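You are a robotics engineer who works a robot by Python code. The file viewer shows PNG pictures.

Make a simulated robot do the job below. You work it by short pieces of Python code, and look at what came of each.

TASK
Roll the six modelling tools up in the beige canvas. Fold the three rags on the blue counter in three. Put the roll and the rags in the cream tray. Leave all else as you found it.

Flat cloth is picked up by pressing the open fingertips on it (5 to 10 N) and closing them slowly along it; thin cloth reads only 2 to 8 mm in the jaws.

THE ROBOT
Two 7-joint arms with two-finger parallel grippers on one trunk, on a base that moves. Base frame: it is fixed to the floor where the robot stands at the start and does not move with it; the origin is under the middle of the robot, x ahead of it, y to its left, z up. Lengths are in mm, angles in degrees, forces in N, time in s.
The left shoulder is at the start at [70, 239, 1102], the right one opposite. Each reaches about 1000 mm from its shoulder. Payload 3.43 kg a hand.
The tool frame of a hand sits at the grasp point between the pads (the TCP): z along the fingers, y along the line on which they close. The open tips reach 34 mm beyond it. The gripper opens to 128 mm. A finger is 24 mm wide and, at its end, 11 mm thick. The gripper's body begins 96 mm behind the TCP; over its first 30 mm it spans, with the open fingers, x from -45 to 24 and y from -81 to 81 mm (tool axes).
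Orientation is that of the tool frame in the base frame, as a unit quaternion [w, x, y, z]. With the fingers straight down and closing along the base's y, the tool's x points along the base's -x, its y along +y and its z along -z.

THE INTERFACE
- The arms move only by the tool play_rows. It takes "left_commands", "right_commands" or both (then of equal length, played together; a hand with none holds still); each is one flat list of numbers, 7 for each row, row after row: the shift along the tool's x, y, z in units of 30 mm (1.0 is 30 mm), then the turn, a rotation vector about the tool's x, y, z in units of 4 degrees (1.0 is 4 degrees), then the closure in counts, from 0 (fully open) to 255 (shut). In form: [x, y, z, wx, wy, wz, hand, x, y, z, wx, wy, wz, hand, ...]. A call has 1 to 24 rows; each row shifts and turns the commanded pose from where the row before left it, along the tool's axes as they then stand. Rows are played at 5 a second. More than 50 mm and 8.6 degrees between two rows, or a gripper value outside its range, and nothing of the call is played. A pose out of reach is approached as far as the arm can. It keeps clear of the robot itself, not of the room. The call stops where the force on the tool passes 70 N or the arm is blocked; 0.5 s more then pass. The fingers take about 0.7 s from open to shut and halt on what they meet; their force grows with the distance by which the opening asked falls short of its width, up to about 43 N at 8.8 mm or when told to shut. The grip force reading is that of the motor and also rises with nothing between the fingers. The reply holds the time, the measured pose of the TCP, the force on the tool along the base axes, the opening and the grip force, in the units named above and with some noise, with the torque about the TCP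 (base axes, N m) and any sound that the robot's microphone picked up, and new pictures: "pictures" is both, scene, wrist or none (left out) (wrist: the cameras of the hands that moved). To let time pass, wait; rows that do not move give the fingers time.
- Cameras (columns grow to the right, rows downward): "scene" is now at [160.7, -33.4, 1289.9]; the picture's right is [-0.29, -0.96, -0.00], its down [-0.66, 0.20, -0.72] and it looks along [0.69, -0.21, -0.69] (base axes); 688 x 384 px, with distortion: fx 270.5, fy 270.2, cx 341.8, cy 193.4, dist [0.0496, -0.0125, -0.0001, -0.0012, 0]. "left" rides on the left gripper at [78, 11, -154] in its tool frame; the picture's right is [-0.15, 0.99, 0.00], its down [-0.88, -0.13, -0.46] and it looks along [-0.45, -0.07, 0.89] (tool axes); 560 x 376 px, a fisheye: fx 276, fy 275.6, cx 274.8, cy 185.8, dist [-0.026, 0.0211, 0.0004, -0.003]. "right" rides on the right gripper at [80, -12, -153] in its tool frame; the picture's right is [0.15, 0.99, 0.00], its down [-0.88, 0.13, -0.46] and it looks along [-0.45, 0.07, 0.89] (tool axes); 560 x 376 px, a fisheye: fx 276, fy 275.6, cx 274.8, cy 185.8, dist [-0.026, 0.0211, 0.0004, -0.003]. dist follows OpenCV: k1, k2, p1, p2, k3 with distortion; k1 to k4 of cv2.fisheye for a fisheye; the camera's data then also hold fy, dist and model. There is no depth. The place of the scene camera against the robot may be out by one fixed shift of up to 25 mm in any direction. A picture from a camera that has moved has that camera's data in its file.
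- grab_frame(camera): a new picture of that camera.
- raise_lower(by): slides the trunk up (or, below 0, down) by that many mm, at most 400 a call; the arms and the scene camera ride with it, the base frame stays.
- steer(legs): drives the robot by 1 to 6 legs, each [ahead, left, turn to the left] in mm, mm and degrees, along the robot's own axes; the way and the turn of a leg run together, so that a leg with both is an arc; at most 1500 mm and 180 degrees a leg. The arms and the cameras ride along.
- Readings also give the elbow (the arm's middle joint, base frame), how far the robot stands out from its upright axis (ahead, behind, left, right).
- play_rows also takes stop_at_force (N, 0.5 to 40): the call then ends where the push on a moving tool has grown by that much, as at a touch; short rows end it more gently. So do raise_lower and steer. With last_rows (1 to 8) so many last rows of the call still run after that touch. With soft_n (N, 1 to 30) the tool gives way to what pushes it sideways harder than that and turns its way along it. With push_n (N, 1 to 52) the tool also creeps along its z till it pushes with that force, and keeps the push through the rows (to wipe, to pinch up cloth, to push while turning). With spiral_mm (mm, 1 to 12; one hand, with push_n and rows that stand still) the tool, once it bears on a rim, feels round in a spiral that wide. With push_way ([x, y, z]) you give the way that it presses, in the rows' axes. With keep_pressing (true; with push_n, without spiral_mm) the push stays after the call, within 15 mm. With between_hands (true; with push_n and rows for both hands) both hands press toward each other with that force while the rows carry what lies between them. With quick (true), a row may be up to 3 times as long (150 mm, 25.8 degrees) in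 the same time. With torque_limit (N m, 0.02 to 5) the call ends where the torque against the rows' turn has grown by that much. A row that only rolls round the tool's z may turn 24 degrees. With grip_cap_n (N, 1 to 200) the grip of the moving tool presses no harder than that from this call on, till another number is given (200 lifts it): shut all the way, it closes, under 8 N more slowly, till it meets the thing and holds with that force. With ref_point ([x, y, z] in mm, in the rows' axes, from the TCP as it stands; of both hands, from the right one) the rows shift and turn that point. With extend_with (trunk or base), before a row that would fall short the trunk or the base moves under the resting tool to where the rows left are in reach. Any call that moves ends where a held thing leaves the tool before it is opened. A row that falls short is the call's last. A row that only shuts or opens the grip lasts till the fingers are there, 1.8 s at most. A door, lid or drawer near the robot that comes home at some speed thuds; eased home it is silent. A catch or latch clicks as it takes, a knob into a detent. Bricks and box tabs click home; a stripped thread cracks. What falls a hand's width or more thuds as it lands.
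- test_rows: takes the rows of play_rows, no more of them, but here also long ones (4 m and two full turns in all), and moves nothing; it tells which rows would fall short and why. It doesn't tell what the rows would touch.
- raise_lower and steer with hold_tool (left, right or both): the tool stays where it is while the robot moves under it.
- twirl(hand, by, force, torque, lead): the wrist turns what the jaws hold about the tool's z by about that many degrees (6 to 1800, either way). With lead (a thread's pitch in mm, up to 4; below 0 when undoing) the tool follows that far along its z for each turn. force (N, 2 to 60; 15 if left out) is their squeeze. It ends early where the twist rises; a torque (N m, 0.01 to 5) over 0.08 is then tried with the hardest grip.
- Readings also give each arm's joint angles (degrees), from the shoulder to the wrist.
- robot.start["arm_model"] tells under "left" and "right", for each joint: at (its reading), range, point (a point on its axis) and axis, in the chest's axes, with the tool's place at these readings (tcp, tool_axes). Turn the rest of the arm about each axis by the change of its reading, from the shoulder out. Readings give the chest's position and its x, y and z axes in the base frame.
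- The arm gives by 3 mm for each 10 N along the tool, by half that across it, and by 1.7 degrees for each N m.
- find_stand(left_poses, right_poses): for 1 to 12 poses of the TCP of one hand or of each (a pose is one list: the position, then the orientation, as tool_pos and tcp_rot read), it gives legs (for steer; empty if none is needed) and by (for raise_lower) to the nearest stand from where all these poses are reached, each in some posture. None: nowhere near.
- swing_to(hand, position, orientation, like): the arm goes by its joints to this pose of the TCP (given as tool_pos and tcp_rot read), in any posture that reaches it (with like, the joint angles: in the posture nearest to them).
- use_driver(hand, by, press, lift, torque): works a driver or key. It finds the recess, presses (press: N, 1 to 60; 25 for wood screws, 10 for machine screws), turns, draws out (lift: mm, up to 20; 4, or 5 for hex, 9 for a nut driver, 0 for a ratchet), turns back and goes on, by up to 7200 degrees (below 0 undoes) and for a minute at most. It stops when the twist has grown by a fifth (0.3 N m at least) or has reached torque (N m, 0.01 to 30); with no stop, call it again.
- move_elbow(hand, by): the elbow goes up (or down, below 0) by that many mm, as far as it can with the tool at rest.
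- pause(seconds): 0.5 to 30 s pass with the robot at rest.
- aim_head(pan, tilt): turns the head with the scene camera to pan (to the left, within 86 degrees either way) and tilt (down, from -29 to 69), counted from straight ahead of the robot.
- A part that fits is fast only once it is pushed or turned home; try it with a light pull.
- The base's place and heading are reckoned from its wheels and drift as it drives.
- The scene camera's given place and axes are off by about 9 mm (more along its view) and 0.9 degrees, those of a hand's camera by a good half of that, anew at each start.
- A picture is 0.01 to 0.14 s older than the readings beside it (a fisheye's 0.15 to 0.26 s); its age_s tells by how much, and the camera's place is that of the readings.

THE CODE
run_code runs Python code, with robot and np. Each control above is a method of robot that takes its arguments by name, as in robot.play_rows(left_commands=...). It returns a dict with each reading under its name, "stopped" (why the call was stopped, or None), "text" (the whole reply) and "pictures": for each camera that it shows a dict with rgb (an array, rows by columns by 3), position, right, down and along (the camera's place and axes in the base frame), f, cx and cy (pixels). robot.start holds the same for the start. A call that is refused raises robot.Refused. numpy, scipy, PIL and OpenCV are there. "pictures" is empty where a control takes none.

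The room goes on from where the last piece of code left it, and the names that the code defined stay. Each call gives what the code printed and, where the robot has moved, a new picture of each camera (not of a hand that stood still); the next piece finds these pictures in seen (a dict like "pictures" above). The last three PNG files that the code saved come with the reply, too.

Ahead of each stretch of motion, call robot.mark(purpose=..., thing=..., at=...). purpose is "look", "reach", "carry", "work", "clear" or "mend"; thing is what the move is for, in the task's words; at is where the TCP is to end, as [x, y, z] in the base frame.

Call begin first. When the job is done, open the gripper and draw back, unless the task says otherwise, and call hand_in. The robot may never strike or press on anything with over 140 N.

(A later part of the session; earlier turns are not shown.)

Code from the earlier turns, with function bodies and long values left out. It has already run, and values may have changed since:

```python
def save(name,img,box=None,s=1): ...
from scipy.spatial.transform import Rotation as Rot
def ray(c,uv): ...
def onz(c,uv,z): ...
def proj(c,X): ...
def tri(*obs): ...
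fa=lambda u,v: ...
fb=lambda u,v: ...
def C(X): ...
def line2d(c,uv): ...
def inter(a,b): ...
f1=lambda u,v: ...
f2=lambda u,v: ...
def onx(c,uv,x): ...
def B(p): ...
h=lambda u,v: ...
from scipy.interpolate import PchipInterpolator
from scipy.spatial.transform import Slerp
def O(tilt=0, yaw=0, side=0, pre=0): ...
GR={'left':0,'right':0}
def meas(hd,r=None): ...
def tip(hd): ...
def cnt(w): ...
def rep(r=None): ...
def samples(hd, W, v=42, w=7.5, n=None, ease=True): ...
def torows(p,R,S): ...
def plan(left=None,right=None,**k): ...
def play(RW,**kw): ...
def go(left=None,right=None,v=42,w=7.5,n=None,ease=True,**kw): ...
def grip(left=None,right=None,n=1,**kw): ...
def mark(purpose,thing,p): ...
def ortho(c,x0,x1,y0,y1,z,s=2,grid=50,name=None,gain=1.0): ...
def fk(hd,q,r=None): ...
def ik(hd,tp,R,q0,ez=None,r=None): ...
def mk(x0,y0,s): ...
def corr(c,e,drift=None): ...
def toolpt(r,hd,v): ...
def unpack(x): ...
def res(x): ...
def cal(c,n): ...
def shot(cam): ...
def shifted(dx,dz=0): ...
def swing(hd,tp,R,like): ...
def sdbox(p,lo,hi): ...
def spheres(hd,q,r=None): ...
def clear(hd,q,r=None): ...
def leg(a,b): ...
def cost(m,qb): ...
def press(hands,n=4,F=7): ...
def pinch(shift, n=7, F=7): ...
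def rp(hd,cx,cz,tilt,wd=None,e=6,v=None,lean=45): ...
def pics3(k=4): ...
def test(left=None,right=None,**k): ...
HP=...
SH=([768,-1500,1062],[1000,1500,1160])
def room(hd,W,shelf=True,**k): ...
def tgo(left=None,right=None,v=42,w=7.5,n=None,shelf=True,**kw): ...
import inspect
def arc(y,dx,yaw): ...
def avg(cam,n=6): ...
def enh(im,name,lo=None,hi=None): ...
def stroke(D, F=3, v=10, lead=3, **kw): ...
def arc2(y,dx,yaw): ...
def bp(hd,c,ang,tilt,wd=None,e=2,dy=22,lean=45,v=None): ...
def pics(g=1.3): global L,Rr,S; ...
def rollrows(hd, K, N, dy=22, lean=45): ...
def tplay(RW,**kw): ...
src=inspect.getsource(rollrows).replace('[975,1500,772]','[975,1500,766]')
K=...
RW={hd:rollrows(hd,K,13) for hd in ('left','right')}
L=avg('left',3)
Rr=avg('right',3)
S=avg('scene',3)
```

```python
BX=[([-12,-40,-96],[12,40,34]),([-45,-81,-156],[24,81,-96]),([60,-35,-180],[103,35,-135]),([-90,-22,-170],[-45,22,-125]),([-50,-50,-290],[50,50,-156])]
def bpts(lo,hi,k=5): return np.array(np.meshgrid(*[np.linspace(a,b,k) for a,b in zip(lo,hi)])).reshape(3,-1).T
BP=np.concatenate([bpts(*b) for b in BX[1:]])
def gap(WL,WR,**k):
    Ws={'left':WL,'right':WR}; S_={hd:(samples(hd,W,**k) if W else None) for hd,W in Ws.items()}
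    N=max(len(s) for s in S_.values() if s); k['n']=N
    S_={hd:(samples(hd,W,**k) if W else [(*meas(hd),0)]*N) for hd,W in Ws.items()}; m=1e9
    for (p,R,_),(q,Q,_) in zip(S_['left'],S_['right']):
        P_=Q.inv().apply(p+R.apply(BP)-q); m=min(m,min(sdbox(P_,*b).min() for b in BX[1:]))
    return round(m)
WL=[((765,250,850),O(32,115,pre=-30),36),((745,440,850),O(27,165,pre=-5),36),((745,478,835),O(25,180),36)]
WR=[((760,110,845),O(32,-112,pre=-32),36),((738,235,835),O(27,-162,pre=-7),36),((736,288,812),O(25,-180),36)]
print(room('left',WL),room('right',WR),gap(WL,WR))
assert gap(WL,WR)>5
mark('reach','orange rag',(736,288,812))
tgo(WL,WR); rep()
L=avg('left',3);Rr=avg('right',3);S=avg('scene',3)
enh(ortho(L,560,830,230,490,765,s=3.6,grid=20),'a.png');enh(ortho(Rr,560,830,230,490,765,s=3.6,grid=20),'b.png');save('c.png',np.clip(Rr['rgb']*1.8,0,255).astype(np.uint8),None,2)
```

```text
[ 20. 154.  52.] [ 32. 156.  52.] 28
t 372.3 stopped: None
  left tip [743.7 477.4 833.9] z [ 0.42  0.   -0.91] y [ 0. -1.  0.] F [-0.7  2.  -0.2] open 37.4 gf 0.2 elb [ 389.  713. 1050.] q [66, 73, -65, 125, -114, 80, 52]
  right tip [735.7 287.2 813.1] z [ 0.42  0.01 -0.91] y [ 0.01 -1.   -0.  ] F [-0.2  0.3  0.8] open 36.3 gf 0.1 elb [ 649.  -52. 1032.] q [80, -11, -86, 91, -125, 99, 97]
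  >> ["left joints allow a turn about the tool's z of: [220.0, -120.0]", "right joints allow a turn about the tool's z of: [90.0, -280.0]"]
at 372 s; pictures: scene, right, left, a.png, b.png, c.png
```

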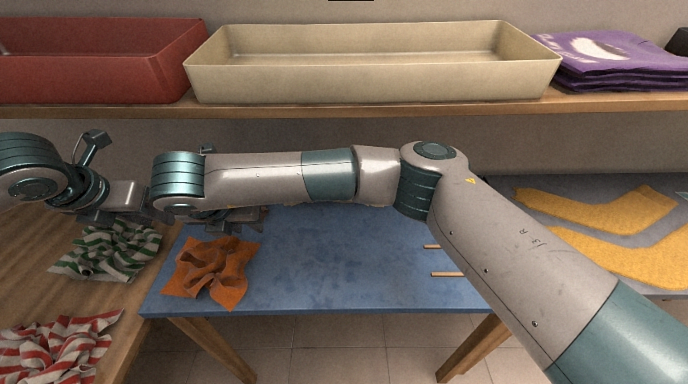

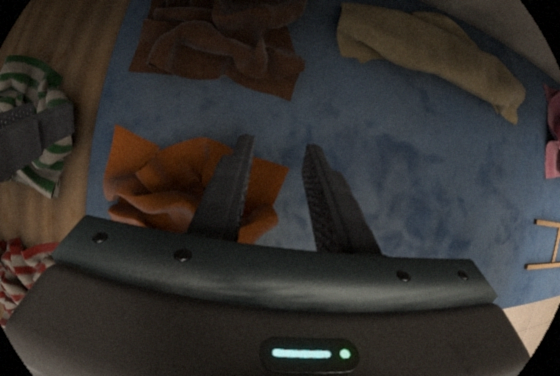

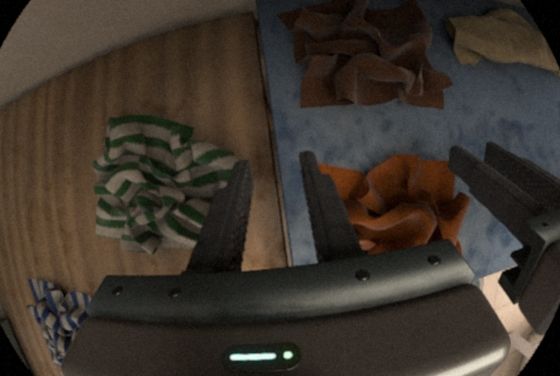

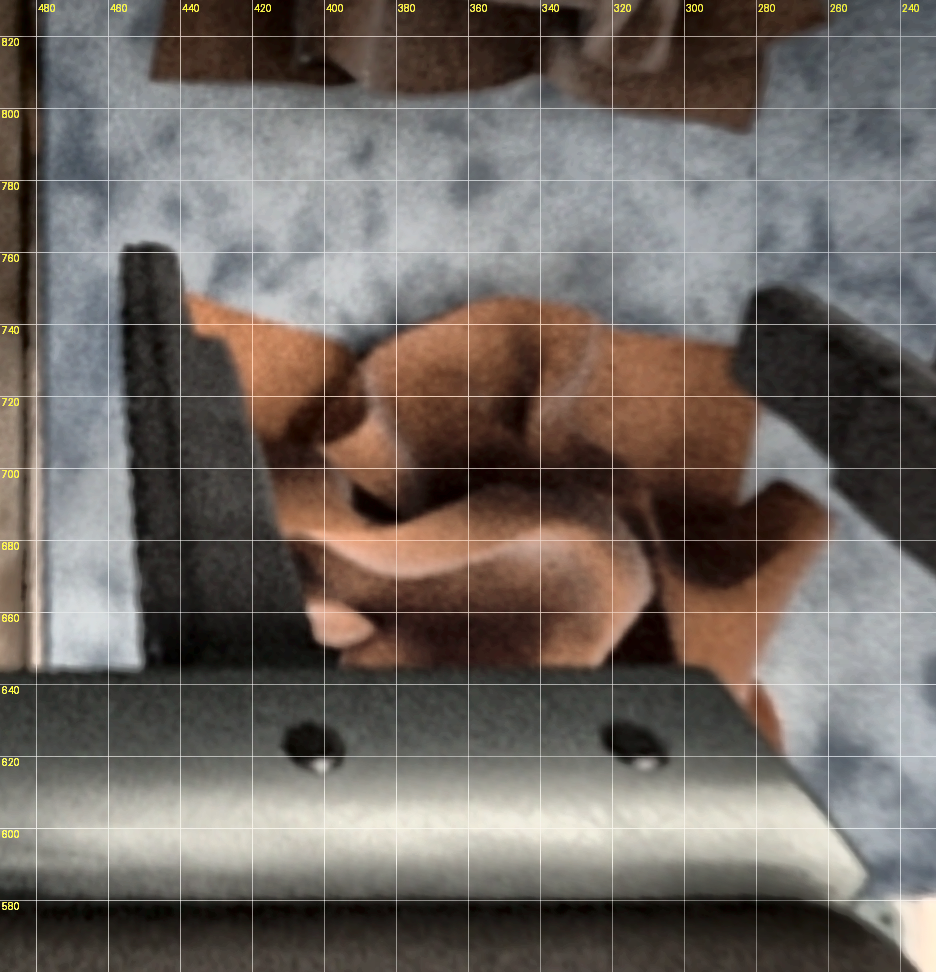

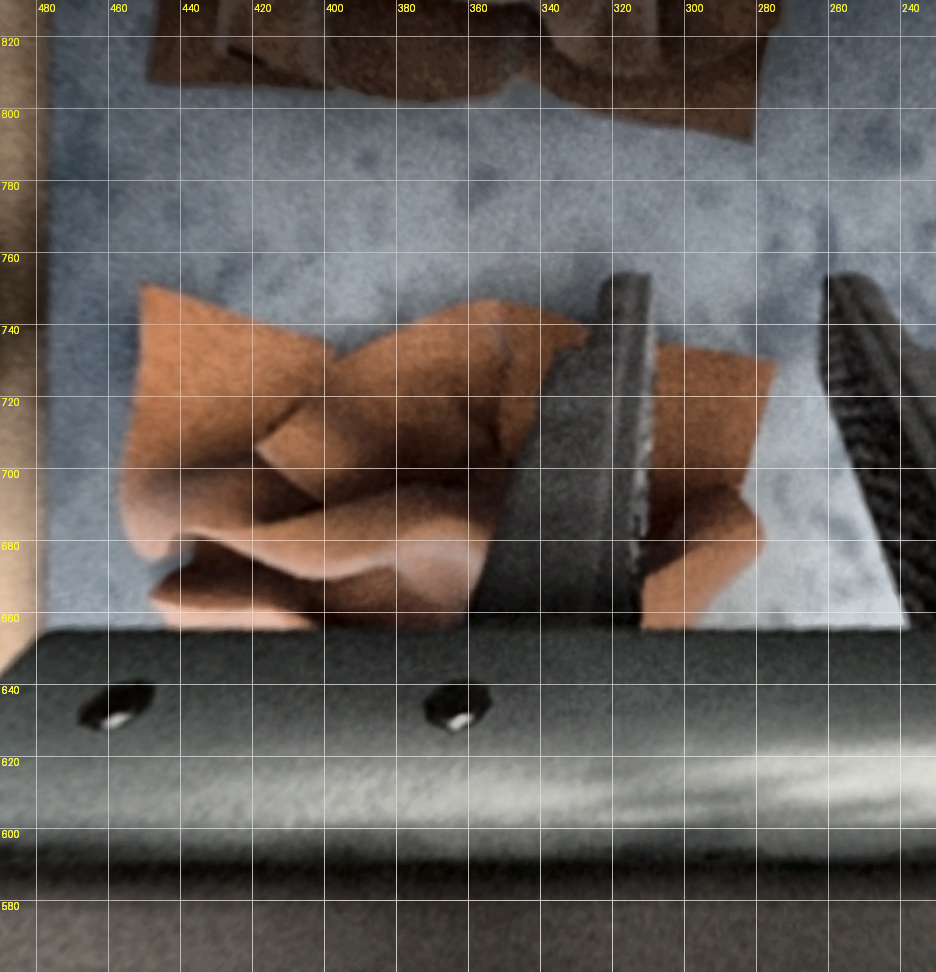

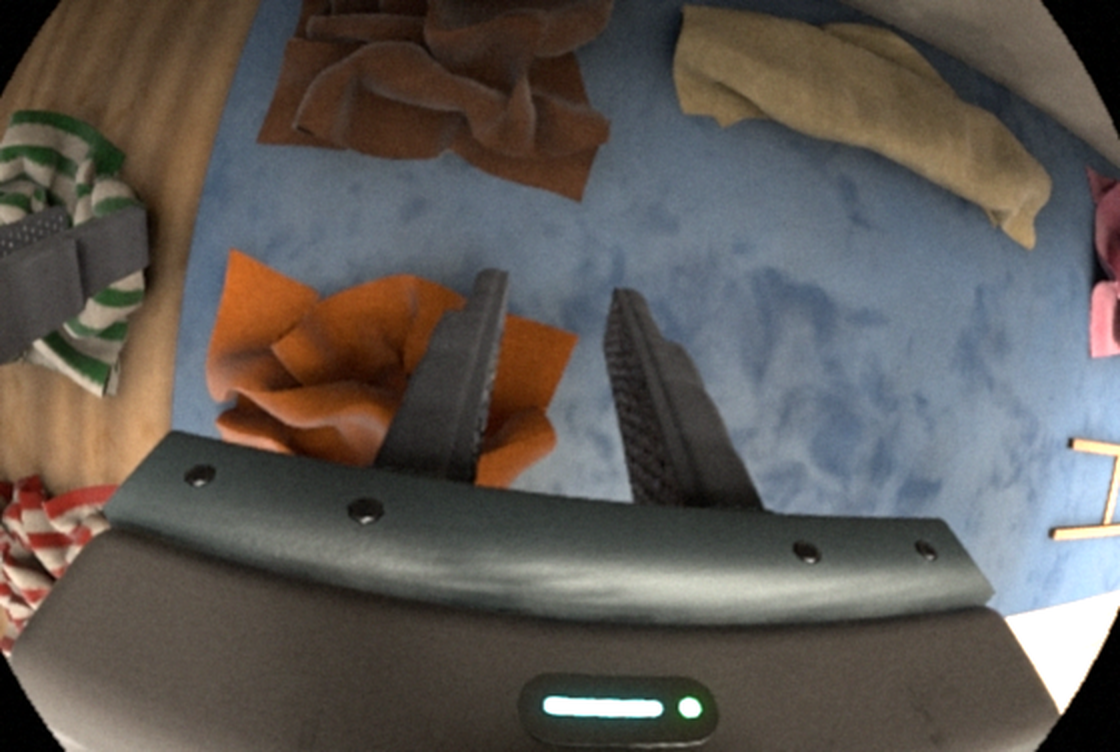

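```python
def OY(hd,tilt,a=0): return O(0,(180 if hd=='left' else -180)+a,pre=-tilt)
def pinch2(shift,n=5,F=7):
    # close slowly to 9 mm, then shut in one step
    RW={}
    for hd,s_ in shift.items():
        p,R=meas(hd); rw=np.zeros((n+2,7)); rw[:n+1,:3]=R.inv().apply(np.array(s_,float))/30/(n+1)
        rw[:n,6]=np.linspace(GR[hd],cnt(8),n+1)[1:]; rw[n:,6]=255; RW[hd]=rw
    return play(RW,push_n=F,grip_cap_n=200)
WR=[((736,297,782),OY('right',25,-9),32,16),((736,297.5,768),OY('right',25,-10),32,9)]
print(gap(None,WR))
mark('reach','orange rag',(736,297,767))
tgo(None,WR); press(['right'],n=3,F=7); pinch2({'right':(0,0,0)}); rep()
L=avg('left',2);Rr=avg('right',2)
enh(ortho(L,640,830,230,490,765,s=3.6,grid=20),'a.png');save('b.png',np.clip(Rr['rgb']*1.8,0,255).astype(np.uint8),(60,60,420,260),3)
```

```text
2
t 377.7 stopped: None
  left tip [743.4 477.3 834.6] z [ 0.42  0.   -0.91] y [ 0. -1.  0.] F [-0.6  2.4  0. ] open 37.4 gf 0.0 elb [ 389.  713. 1050.] q [66, 72, -65, 125, -114, 80, 52]
  right tip [738.2 297.9 766.3] z [ 0.42 -0.08 -0.9 ] y [-0.18 -0.98  0.  ] F [0.6 1.2 8.3] open 2.0 gf 27.9 elb [ 633.  -22. 1005.] q [76, -15, -89, 82, -128, 100, 105]
  >> ["right joints allow a turn about the tool's z of: [90.0, -280.0]"]
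at 378 s; pictures: scene, right, a.png, b.png
```

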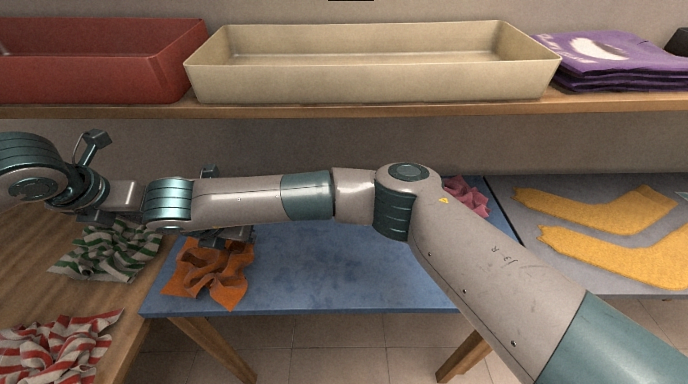

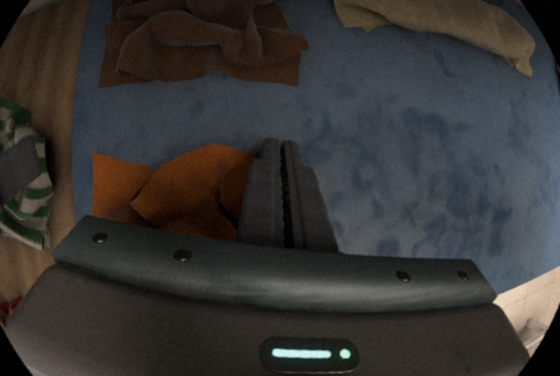

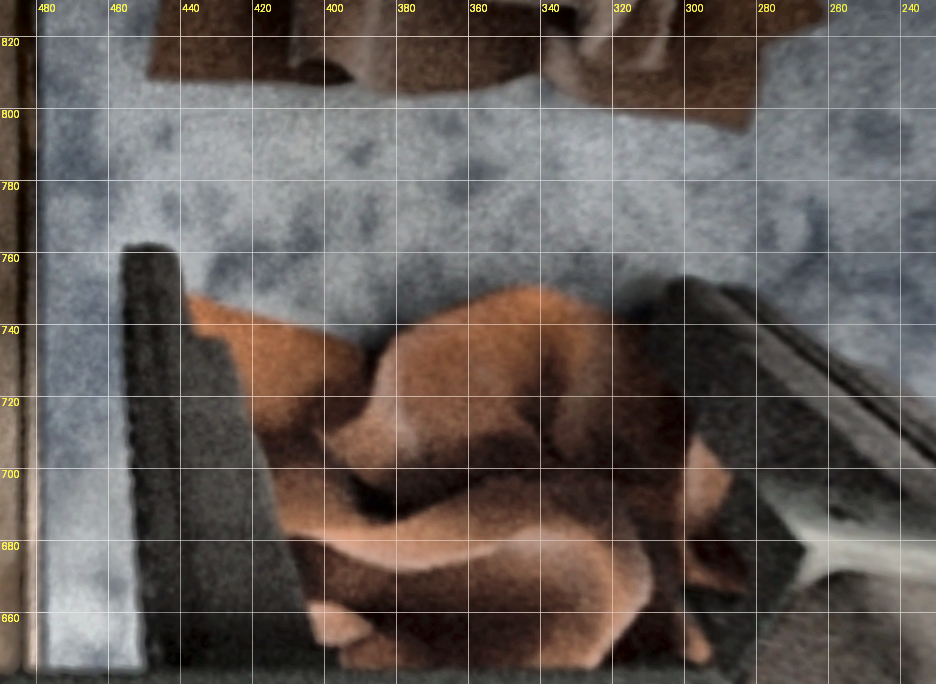

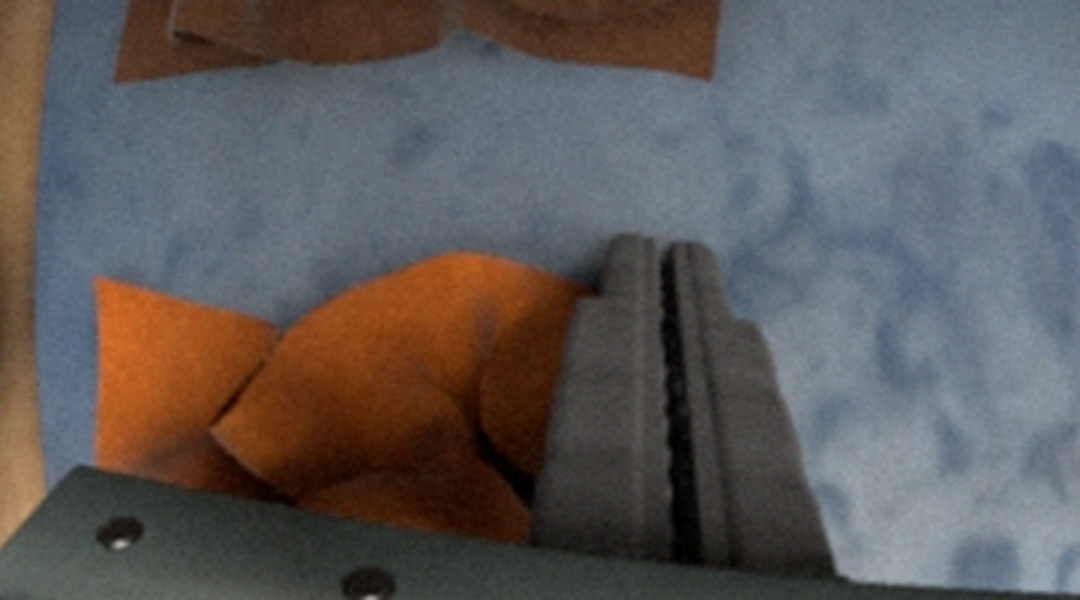

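```python
WR=[((737,290,778),OY('right',25,-8),None,10),((735,228,790),OY('right',25,0),None,20)]
WL=[((746,466,822),OY('left',25,-3),33),((746,424,795),OY('left',25,-14),32,18)]
print(gap(WL,WR)); assert gap(WL,WR)>=2
mark('reach','orange rag',(745,421,767))
tgo(WL,WR); rep()
L=avg('left',3);Rr=avg('right',3)
enh(ortho(L,640,830,230,490,765,s=4,grid=20),'a.png');enh(ortho(Rr,640,830,230,490,765,s=4,grid=20),'b.png')
```

```text
-3
Traceback (most recent call last):
  File "code98", line 3, in <module>
    print(gap(WL,WR)); assert gap(WL,WR)>=2
                              ^^^^^^^^^^^^^
AssertionError
at 378 s; pictures: none, as the robot has not moved
```

```python
WR=[((737,288,778),OY('right',25,-7),None,12),((735,226,790),OY('right',25,0),None,24),((735,225,790),OY('right',25,0),None,0.4)]
WL=[((744,477,830),OY('left',25,-1),35,3),((746,462,820),OY('left',25,-5),33,14),((746,424,795),OY('left',25,-14),32,18)]
print(gap(WL,WR)); assert gap(WL,WR)>=2
mark('reach','orange rag',(745,421,767))
tgo(WL,WR); rep()
L=avg('left',3);Rr=avg('right',3)
enh(ortho(L,640,830,230,490,765,s=4,grid=20),'a.png');enh(ortho(Rr,640,830,230,490,765,s=4,grid=20),'b.png')
```

```text
5
t 379.8 stopped: None
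  left tip [746.1 424.5 795.3] z [ 0.41 -0.1  -0.91] y [-0.24 -0.97  0.  ] F [-0.6  1.3  1.2] open 31.6 gf 0.1 elb [ 407.  702. 1028.] q [63, 69, -67, 125, -116, 74, 42]
  right tip [735.2 224.3 787.1] z [ 0.42  0.   -0.91] y [-0.   -1.   -0.01] F [0.2 1.  0.9] open 2.0 gf 27.6 elb [ 658. -114. 1013.] q [78, -2, -88, 100, -126, 99, 100]
  >> ["left joints allow a turn about the tool's z of: [220.0, -130.0]", "right joints allow a turn about the tool's z of: [90.0, -290.0]"]
at 380 s; pictures: scene, right, left, a.png, b.png
```

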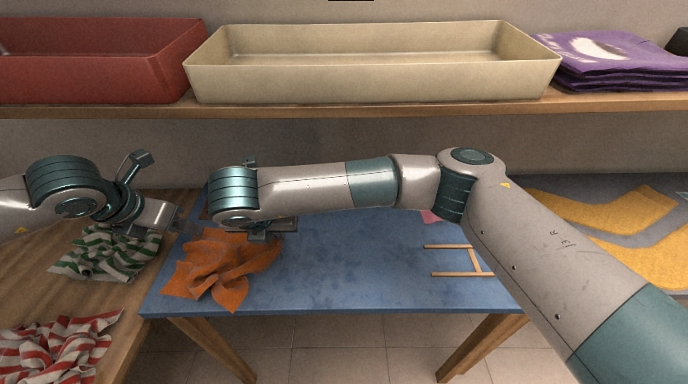

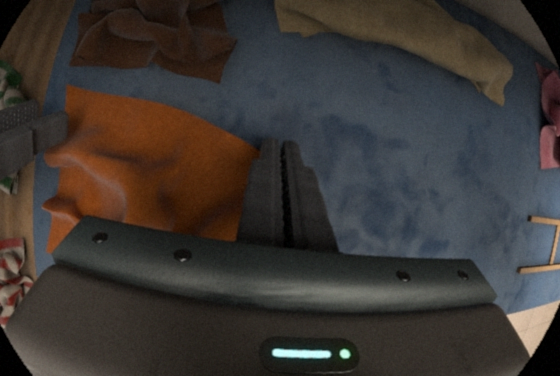

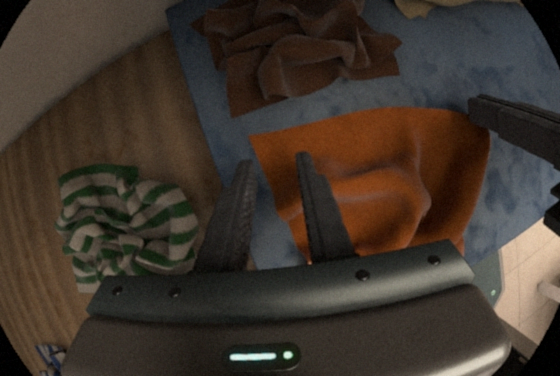

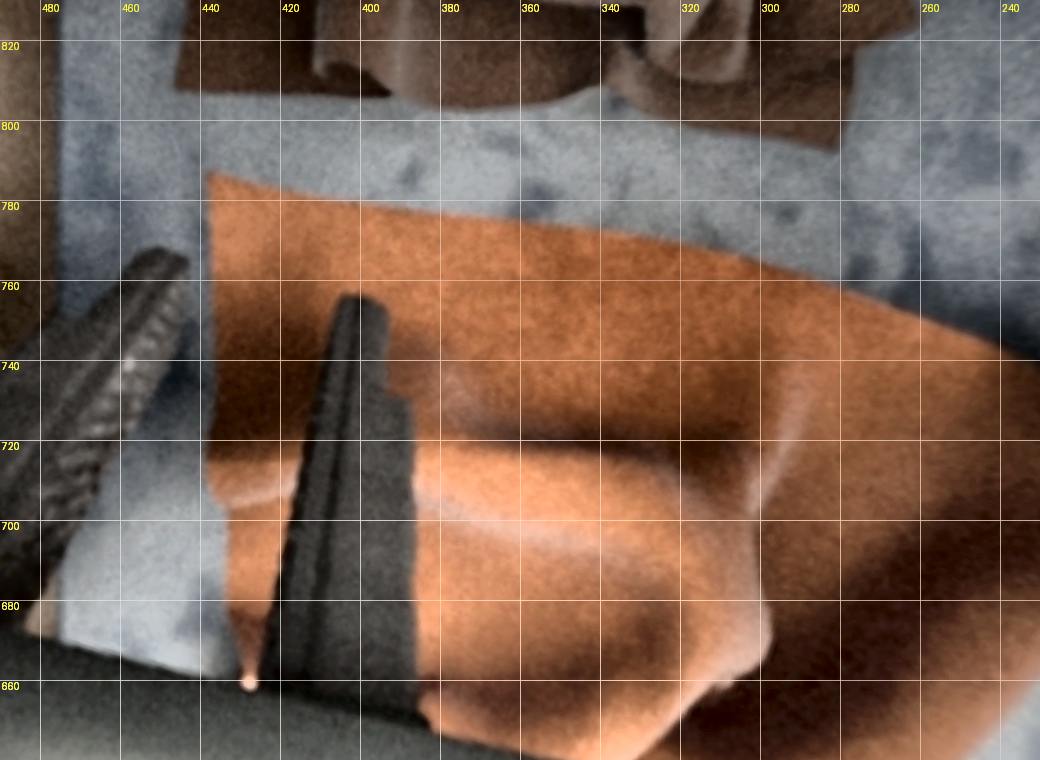

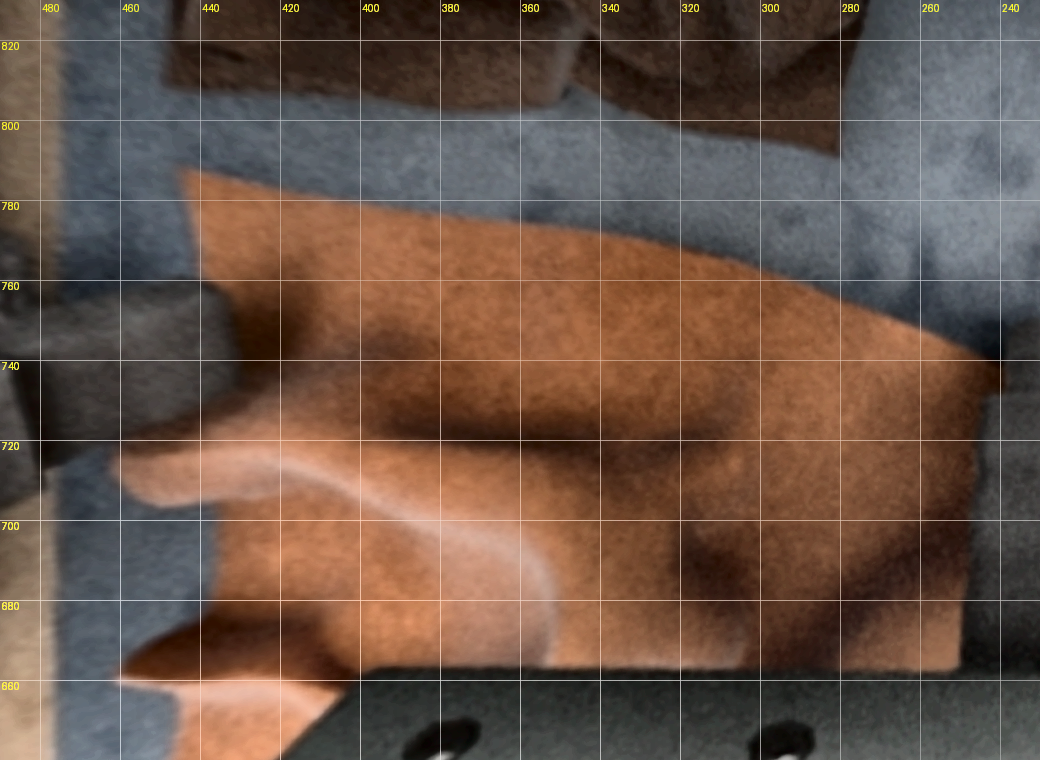

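```python
WL=[((778,418,786),OY('left',26,-10),29,20),((782,418,768.5),OY('left',26,-9),29,9)]
print(room('left',WL),gap(WL,None))
mark('reach','orange rag',(782,418,767))
tgo(WL,None); press(['left'],n=3,F=7); pinch2({'left':(-2,-13,0)}); rep()
L=avg('left',2);Rr=avg('right',2)
save('a.png',np.clip(L['rgb']*1.8,0,255).astype(np.uint8),(160,60,520,260),3);enh(ortho(Rr,640,830,230,490,765,s=4,grid=20),'b.png')
```

```text
[ 32. 154.  94.] 43
t 383.6 stopped: None
  left tip [783.2 404.3 767. ] z [ 0.44 -0.07 -0.9 ] y [-0.16 -0.99 -0.  ] F [-0.9  2.5  7.9] open 2.3 gf 28.1 elb [ 443.  678. 1000.] q [61, 62, -68, 120, -123, 75, 48]
  right tip [734.9 224.8 787.3] z [ 0.42  0.01 -0.91] y [-0.   -1.   -0.01] F [0.6 2.2 0.3] open 2.0 gf 27.9 elb [ 658. -113. 1013.] q [78, -2, -88, 100, -126, 99, 100]
  >> ["left joints allow a turn about the tool's z of: [230.0, -160.0]"]
at 384 s; pictures: scene, left, a.png, b.png
```

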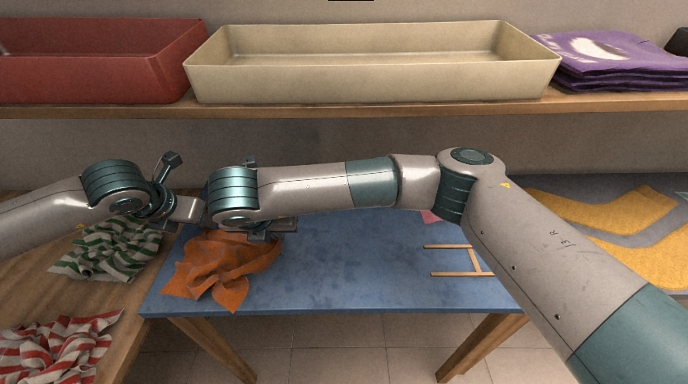

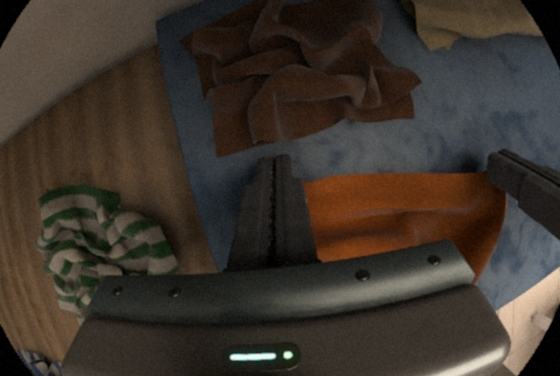

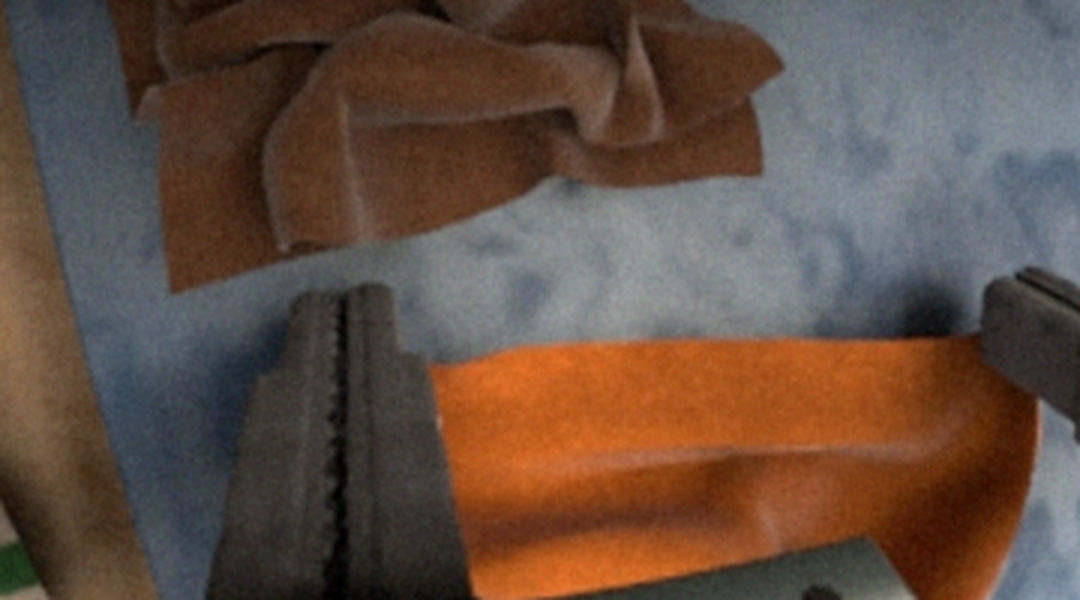

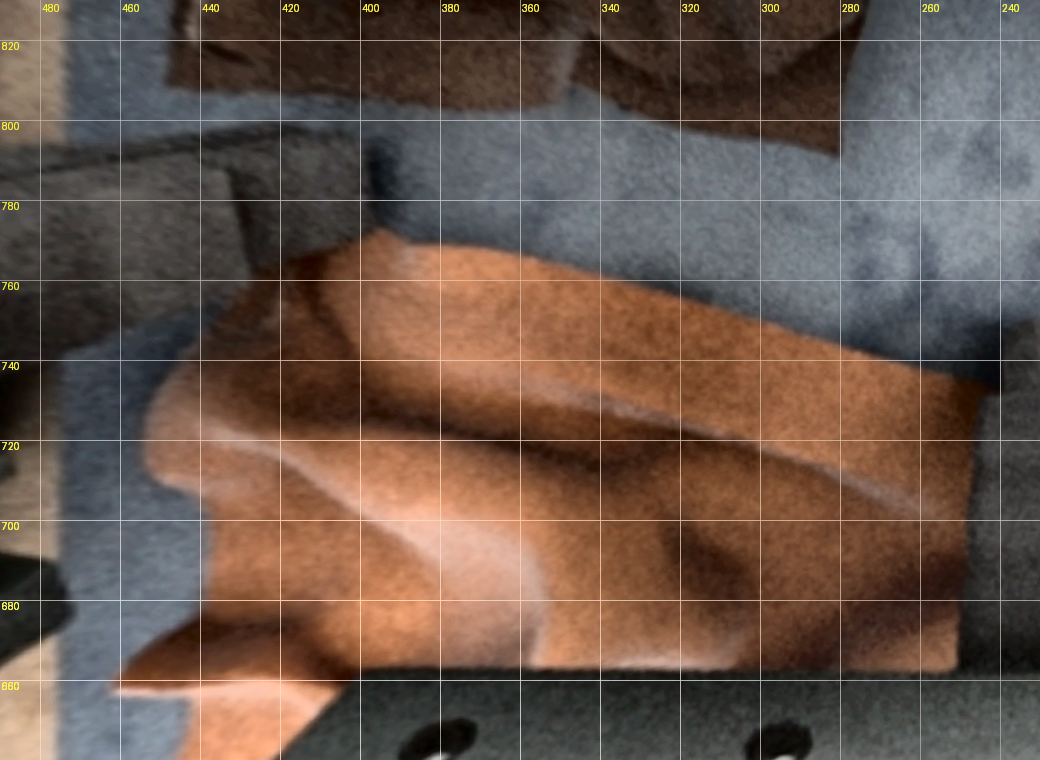

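```python
def pair(K,sp):
    # K: (x,yc,z,tilt,speed); both fingertips at the same x and z, sp apart
    return ([((x,y+sp/2,z),OY('left',t),None,v) for x,y,z,t,v in K],[((x,y-sp/2,z),OY('right',t),None,v) for x,y,z,t,v in K])
def prow(K,sp,N=None,v=28,w=7.0):
    # rows for both hands on one clock, from where they stand
    T=[0]; Ps={}; Rs={}
    for hd in ('left','right'):
        p,R=meas(hd); Ps[hd]=[p+R.apply([0,0,34])]; Rs[hd]=[R]
    for k in K:
        s_=k[5] if len(k)>5 else sp
        for hd,s in (('left',1),('right',-1)):
            Ps[hd].append(np.array([k[0],k[1]+s*s_/2,k[2]],float)); Rs[hd].append(OY(hd,k[3]))
        T.append(T[-1]+max(max(np.linalg.norm(Ps[hd][-1]-Ps[hd][-2])/k[4],np.degrees((Rs[hd][-1]*Rs[hd][-2].inv()).magnitude())/w) for hd in Ps))
    T=np.array(T); N=N or int(np.ceil(T[-1]+1)); u=np.ones(N); u[0]=.55;u[-1]=.45; t=np.clip(np.cumsum(u)/u.sum()*T[-1],0,T[-1]); RW={}
    for hd in Ps:
        f=PchipInterpolator(T,np.array(Ps[hd])); sl=Slerp(T,Rot.concatenate(Rs[hd]))
        out=[(f(x)-sl(x).apply([0,0,34]),sl(x),GR[hd]) for x in t]; m=[1e9]*3
        for p,R,g in out:
            w_=p+R.apply([0,0,-236]); P_=p+R.apply(HP)
            m[0]=min(m[0],sdbox(w_,*SH)-72,sdbox(P_,*SH).min()); m[1]=min(m[1],960-P_[:,0].max(),960-w_[0]-65); m[2]=min(m[2],sdbox(P_,[573,-1500,600],[975,1500,766]).min())
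        print(hd,N,'rows, room',np.round(m)); assert min(m)>-1
        RW[hd]=torows(*meas(hd),out)
    return RW
K=[(745,312,815,24,22,186),(672,290,930,18,36),(600,200,1030,12,38),(556,80,1045,10,34),(553,70,1015,10,20)]
RW=prow(K,188)
mark('carry','orange rag',(553,164,1015))
tplay(RW); rep()
S=avg('scene',2); save('c.png',S['rgb'],(200,120,490,384),4)
```

```text
left 18 rows, room [ 20. 159. 105.]
right 18 rows, room [ 15. 190. 122.]
t 388.2 stopped: None
  left tip [ 552.4  163.3 1012.1] z [ 0.17 -0.   -0.98] y [-0. -1.  0.] F [-1.3  0.4  0.3] open 2.3 gf 27.8 elb [ 599.  487. 1258.] q [113, 28, -77, 137, -68, 94, 111]
  right tip [ 555.2  -24.8 1016.1] z [ 0.17 -0.   -0.99] y [ 0.01 -1.    0.  ] F [-0.3  1.   0.8] open 2.0 gf 27.9 elb [ 599. -347. 1250.] q [112, 29, -75, 137, -68, 96, 110]
  >> ["left joints allow a turn about the tool's z of: [290.0, -110.0]", "right joints allow a turn about the tool's z of: [70.0, -290.0]"]
at 388 s; pictures: scene, right, left, c.png
```

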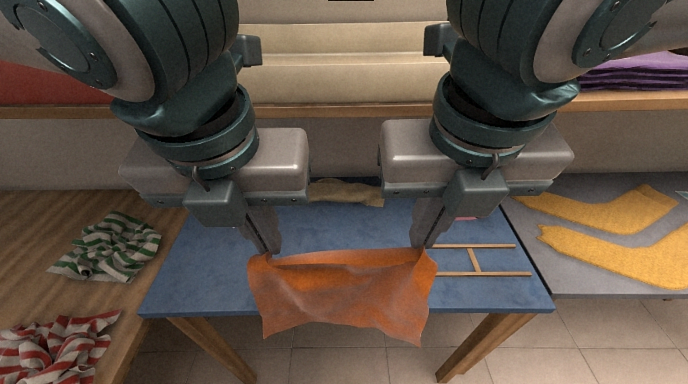

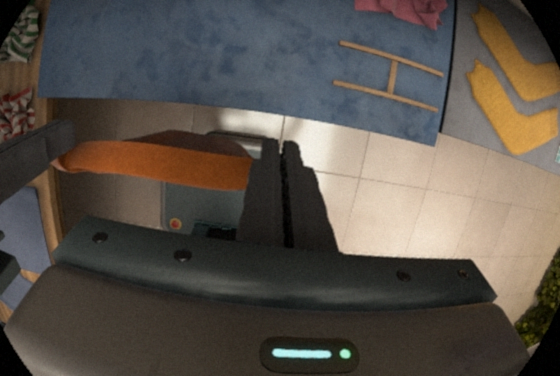

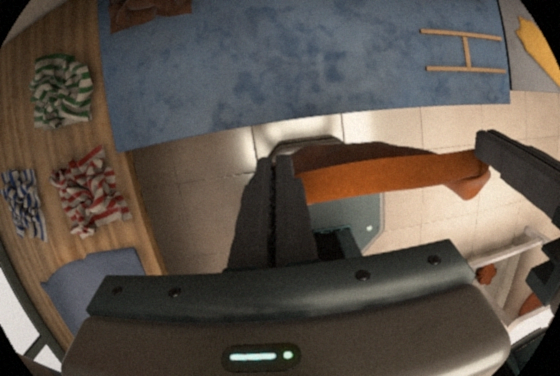

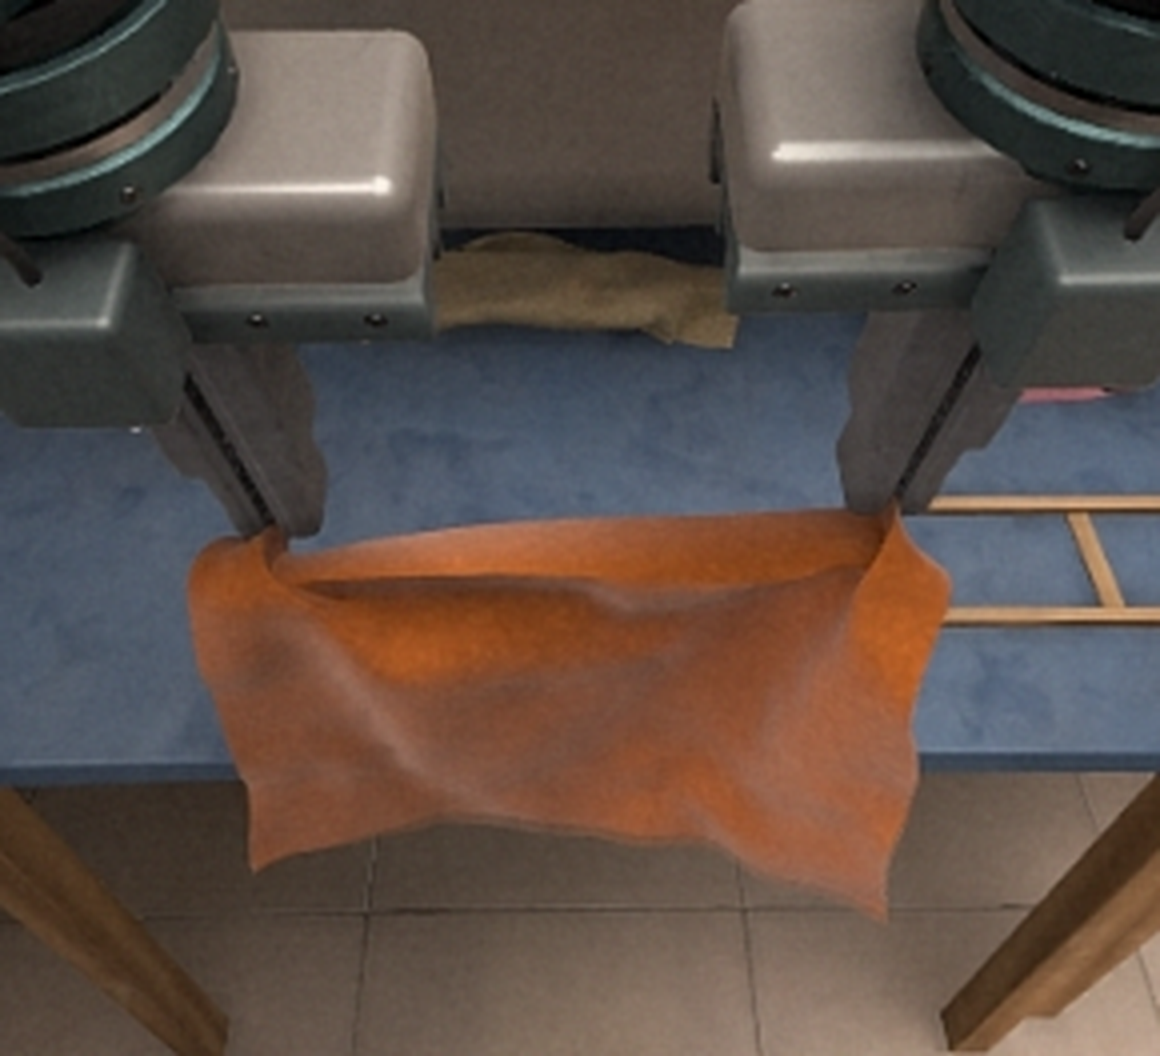

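```python
K=[(552,70,962,10,24),(600,70,925,14,28),(700,70,868,26,30),(795,70,816,38,28),(836,70,793,42,18)]
RW=prow(K,189)
mark('work','orange rag',(836,164,793))
tplay(RW); rep()
L=avg('left',2);Rr=avg('right',2);S=avg('scene',3)
enh(ortho(L,700,900,-100,260,765,s=3,grid=20),'a.png');enh(ortho(Rr,700,900,-100,260,765,s=3,grid=20),'b.png');enh(ortho(S,540,880,-110,260,763,s=3,grid=20),'c.png')
```

```text
left 16 rows, room [ 27. 161.  85.]
right 16 rows, room [ 27. 161.  85.]
t 392.3 stopped: None
  left tip [835.1 166.4 791.9] z [ 0.67  0.   -0.74] y [-0. -1. -0.] F [-1.5 -0.6  0.1] open 2.3 gf 28.1 elb [ 628.  494. 1075.] q [88, 29, -105, 120, -143, 82, 100]
  right tip [834.5 -24.3 790.9] z [ 0.66  0.   -0.75] y [-0.   -1.   -0.01] F [-0.5  3.2  0.4] open 2.0 gf 27.6 elb [ 624. -355. 1064.] q [86, 30, -102, 120, -143, 82, 98]
  >> ["left joints allow a turn about the tool's z of: [310.0, -110.0]", "right joints allow a turn about the tool's z of: [110.0, -300.0]"]
at 392 s; pictures: scene, right, left, a.png, b.png, c.png
```

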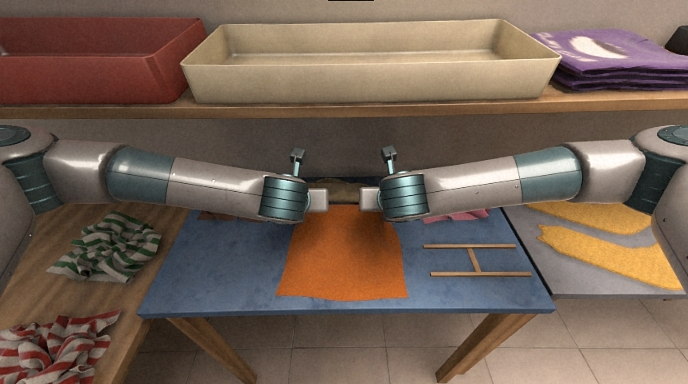

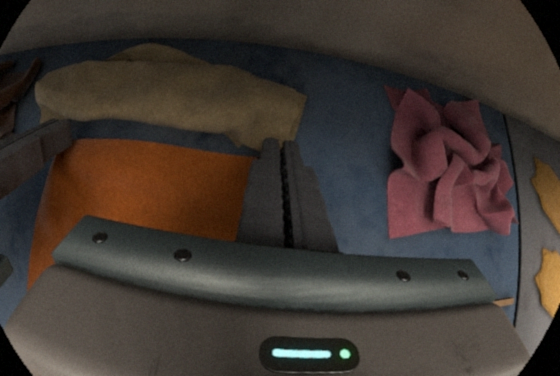

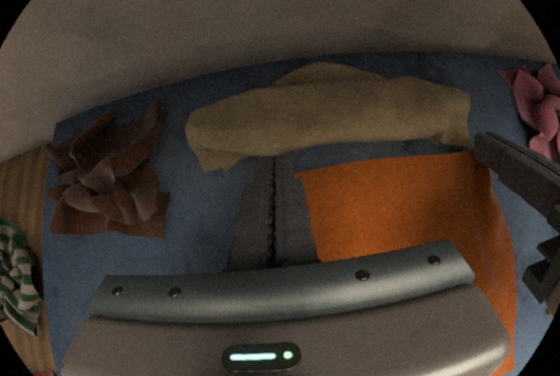

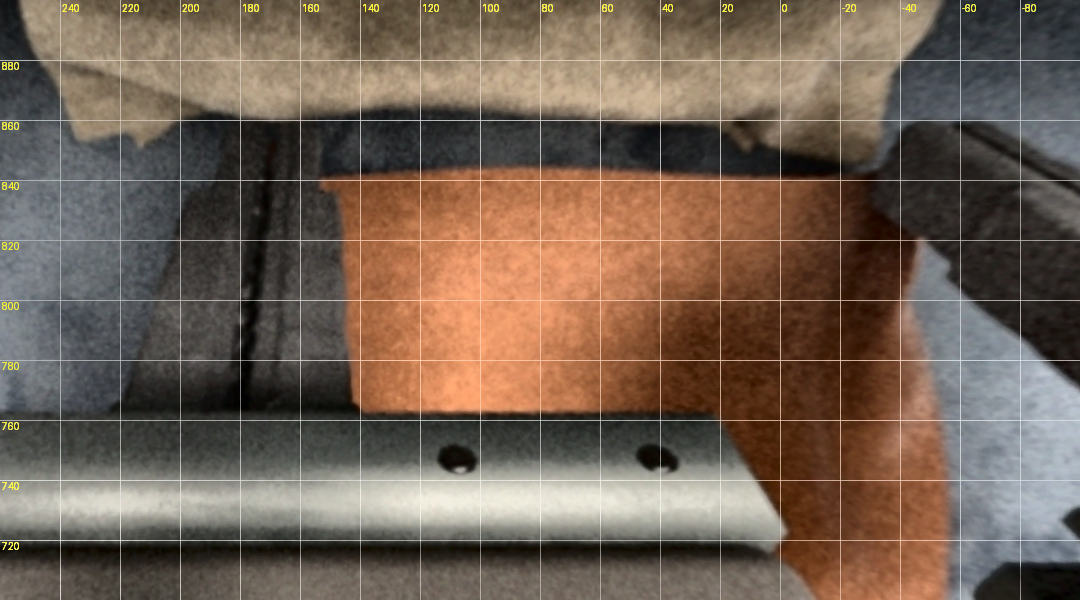

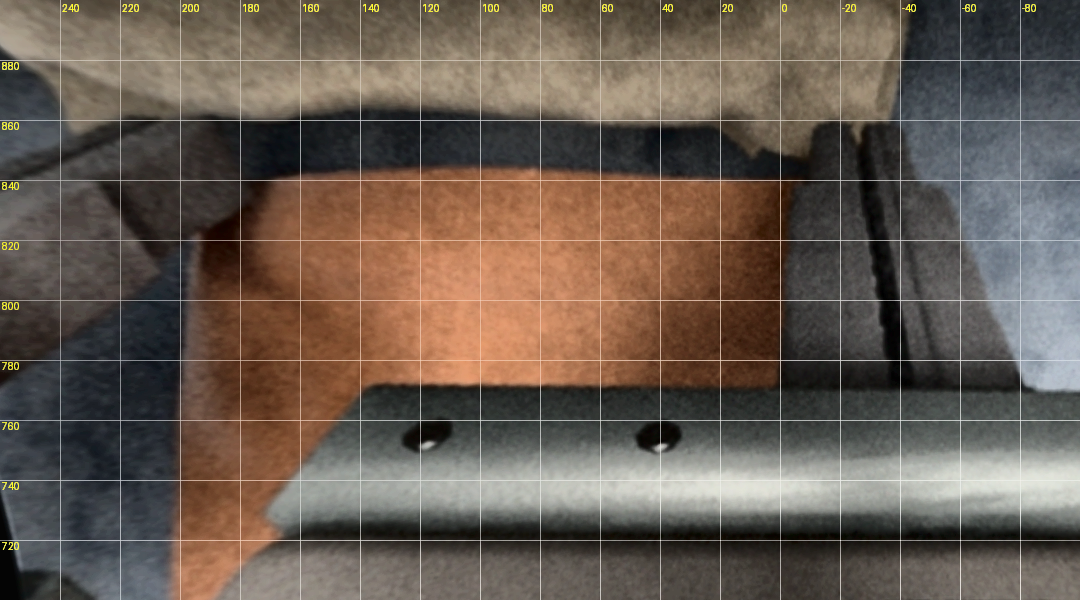

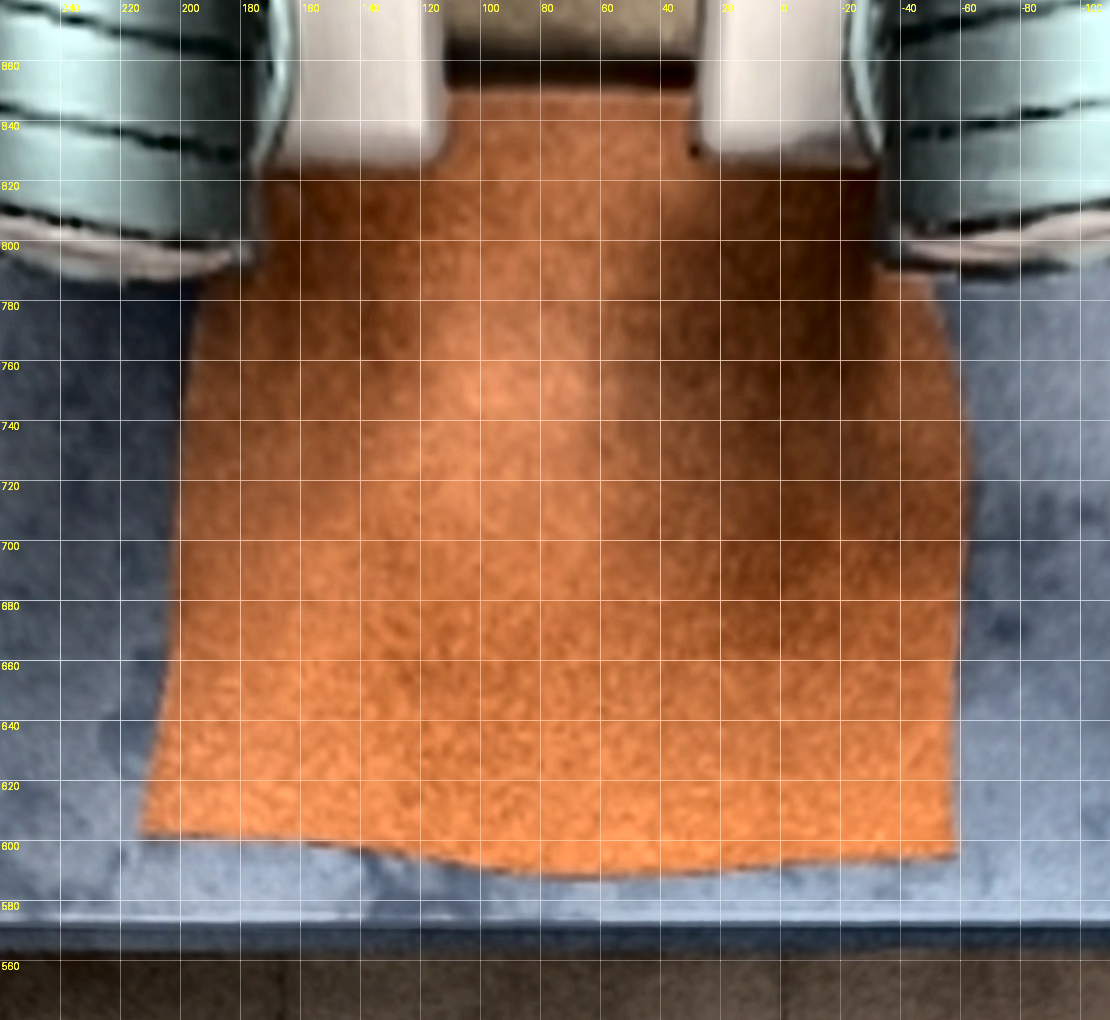

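```python
K=[(814,72,818,42,18),(768,73,832,41,22),(724,74,814,39,20),(700,75,788,37,16),(695,75,776,36,8)]
RW=prow(K,190)
mark('work','orange rag',(695,170,776))
tplay(RW); rep()
L=avg('left',2);Rr=avg('right',2);S=avg('scene',3)
enh(ortho(L,620,820,-100,260,765,s=3,grid=20),'a.png');enh(ortho(Rr,620,820,-100,260,765,s=3,grid=20),'b.png');enh(ortho(S,540,880,-110,260,763,s=3,grid=20),'c.png')
```

```text
left 12 rows, room [ 25. 166.  89.]
right 12 rows, room [ 25. 165.  89.]
t 395.1 stopped: None
  left tip [695.4 169.9 777.6] z [ 0.59 -0.   -0.81] y [ 0. -1.  0.] F [-0.8 -0.6  1.6] open 2.3 gf 27.9 elb [ 628.  490. 1054.] q [84, 28, -105, 139, -140, 96, 113]
  right tip [695.4 -20.2 776.1] z [ 0.59 -0.   -0.81] y [-0. -1.  0.] F [0.2 2.4 1. ] open 2.0 gf 27.8 elb [ 628. -341. 1041.] q [82, 28, -104, 139, -141, 98, 111]
  >> ["left joints allow a turn about the tool's z of: [320.0, -90.0]", "right joints allow a turn about the tool's z of: [90.0, -320.0]"]
at 395 s; pictures: scene, right, left, a.png, b.png, c.png
```

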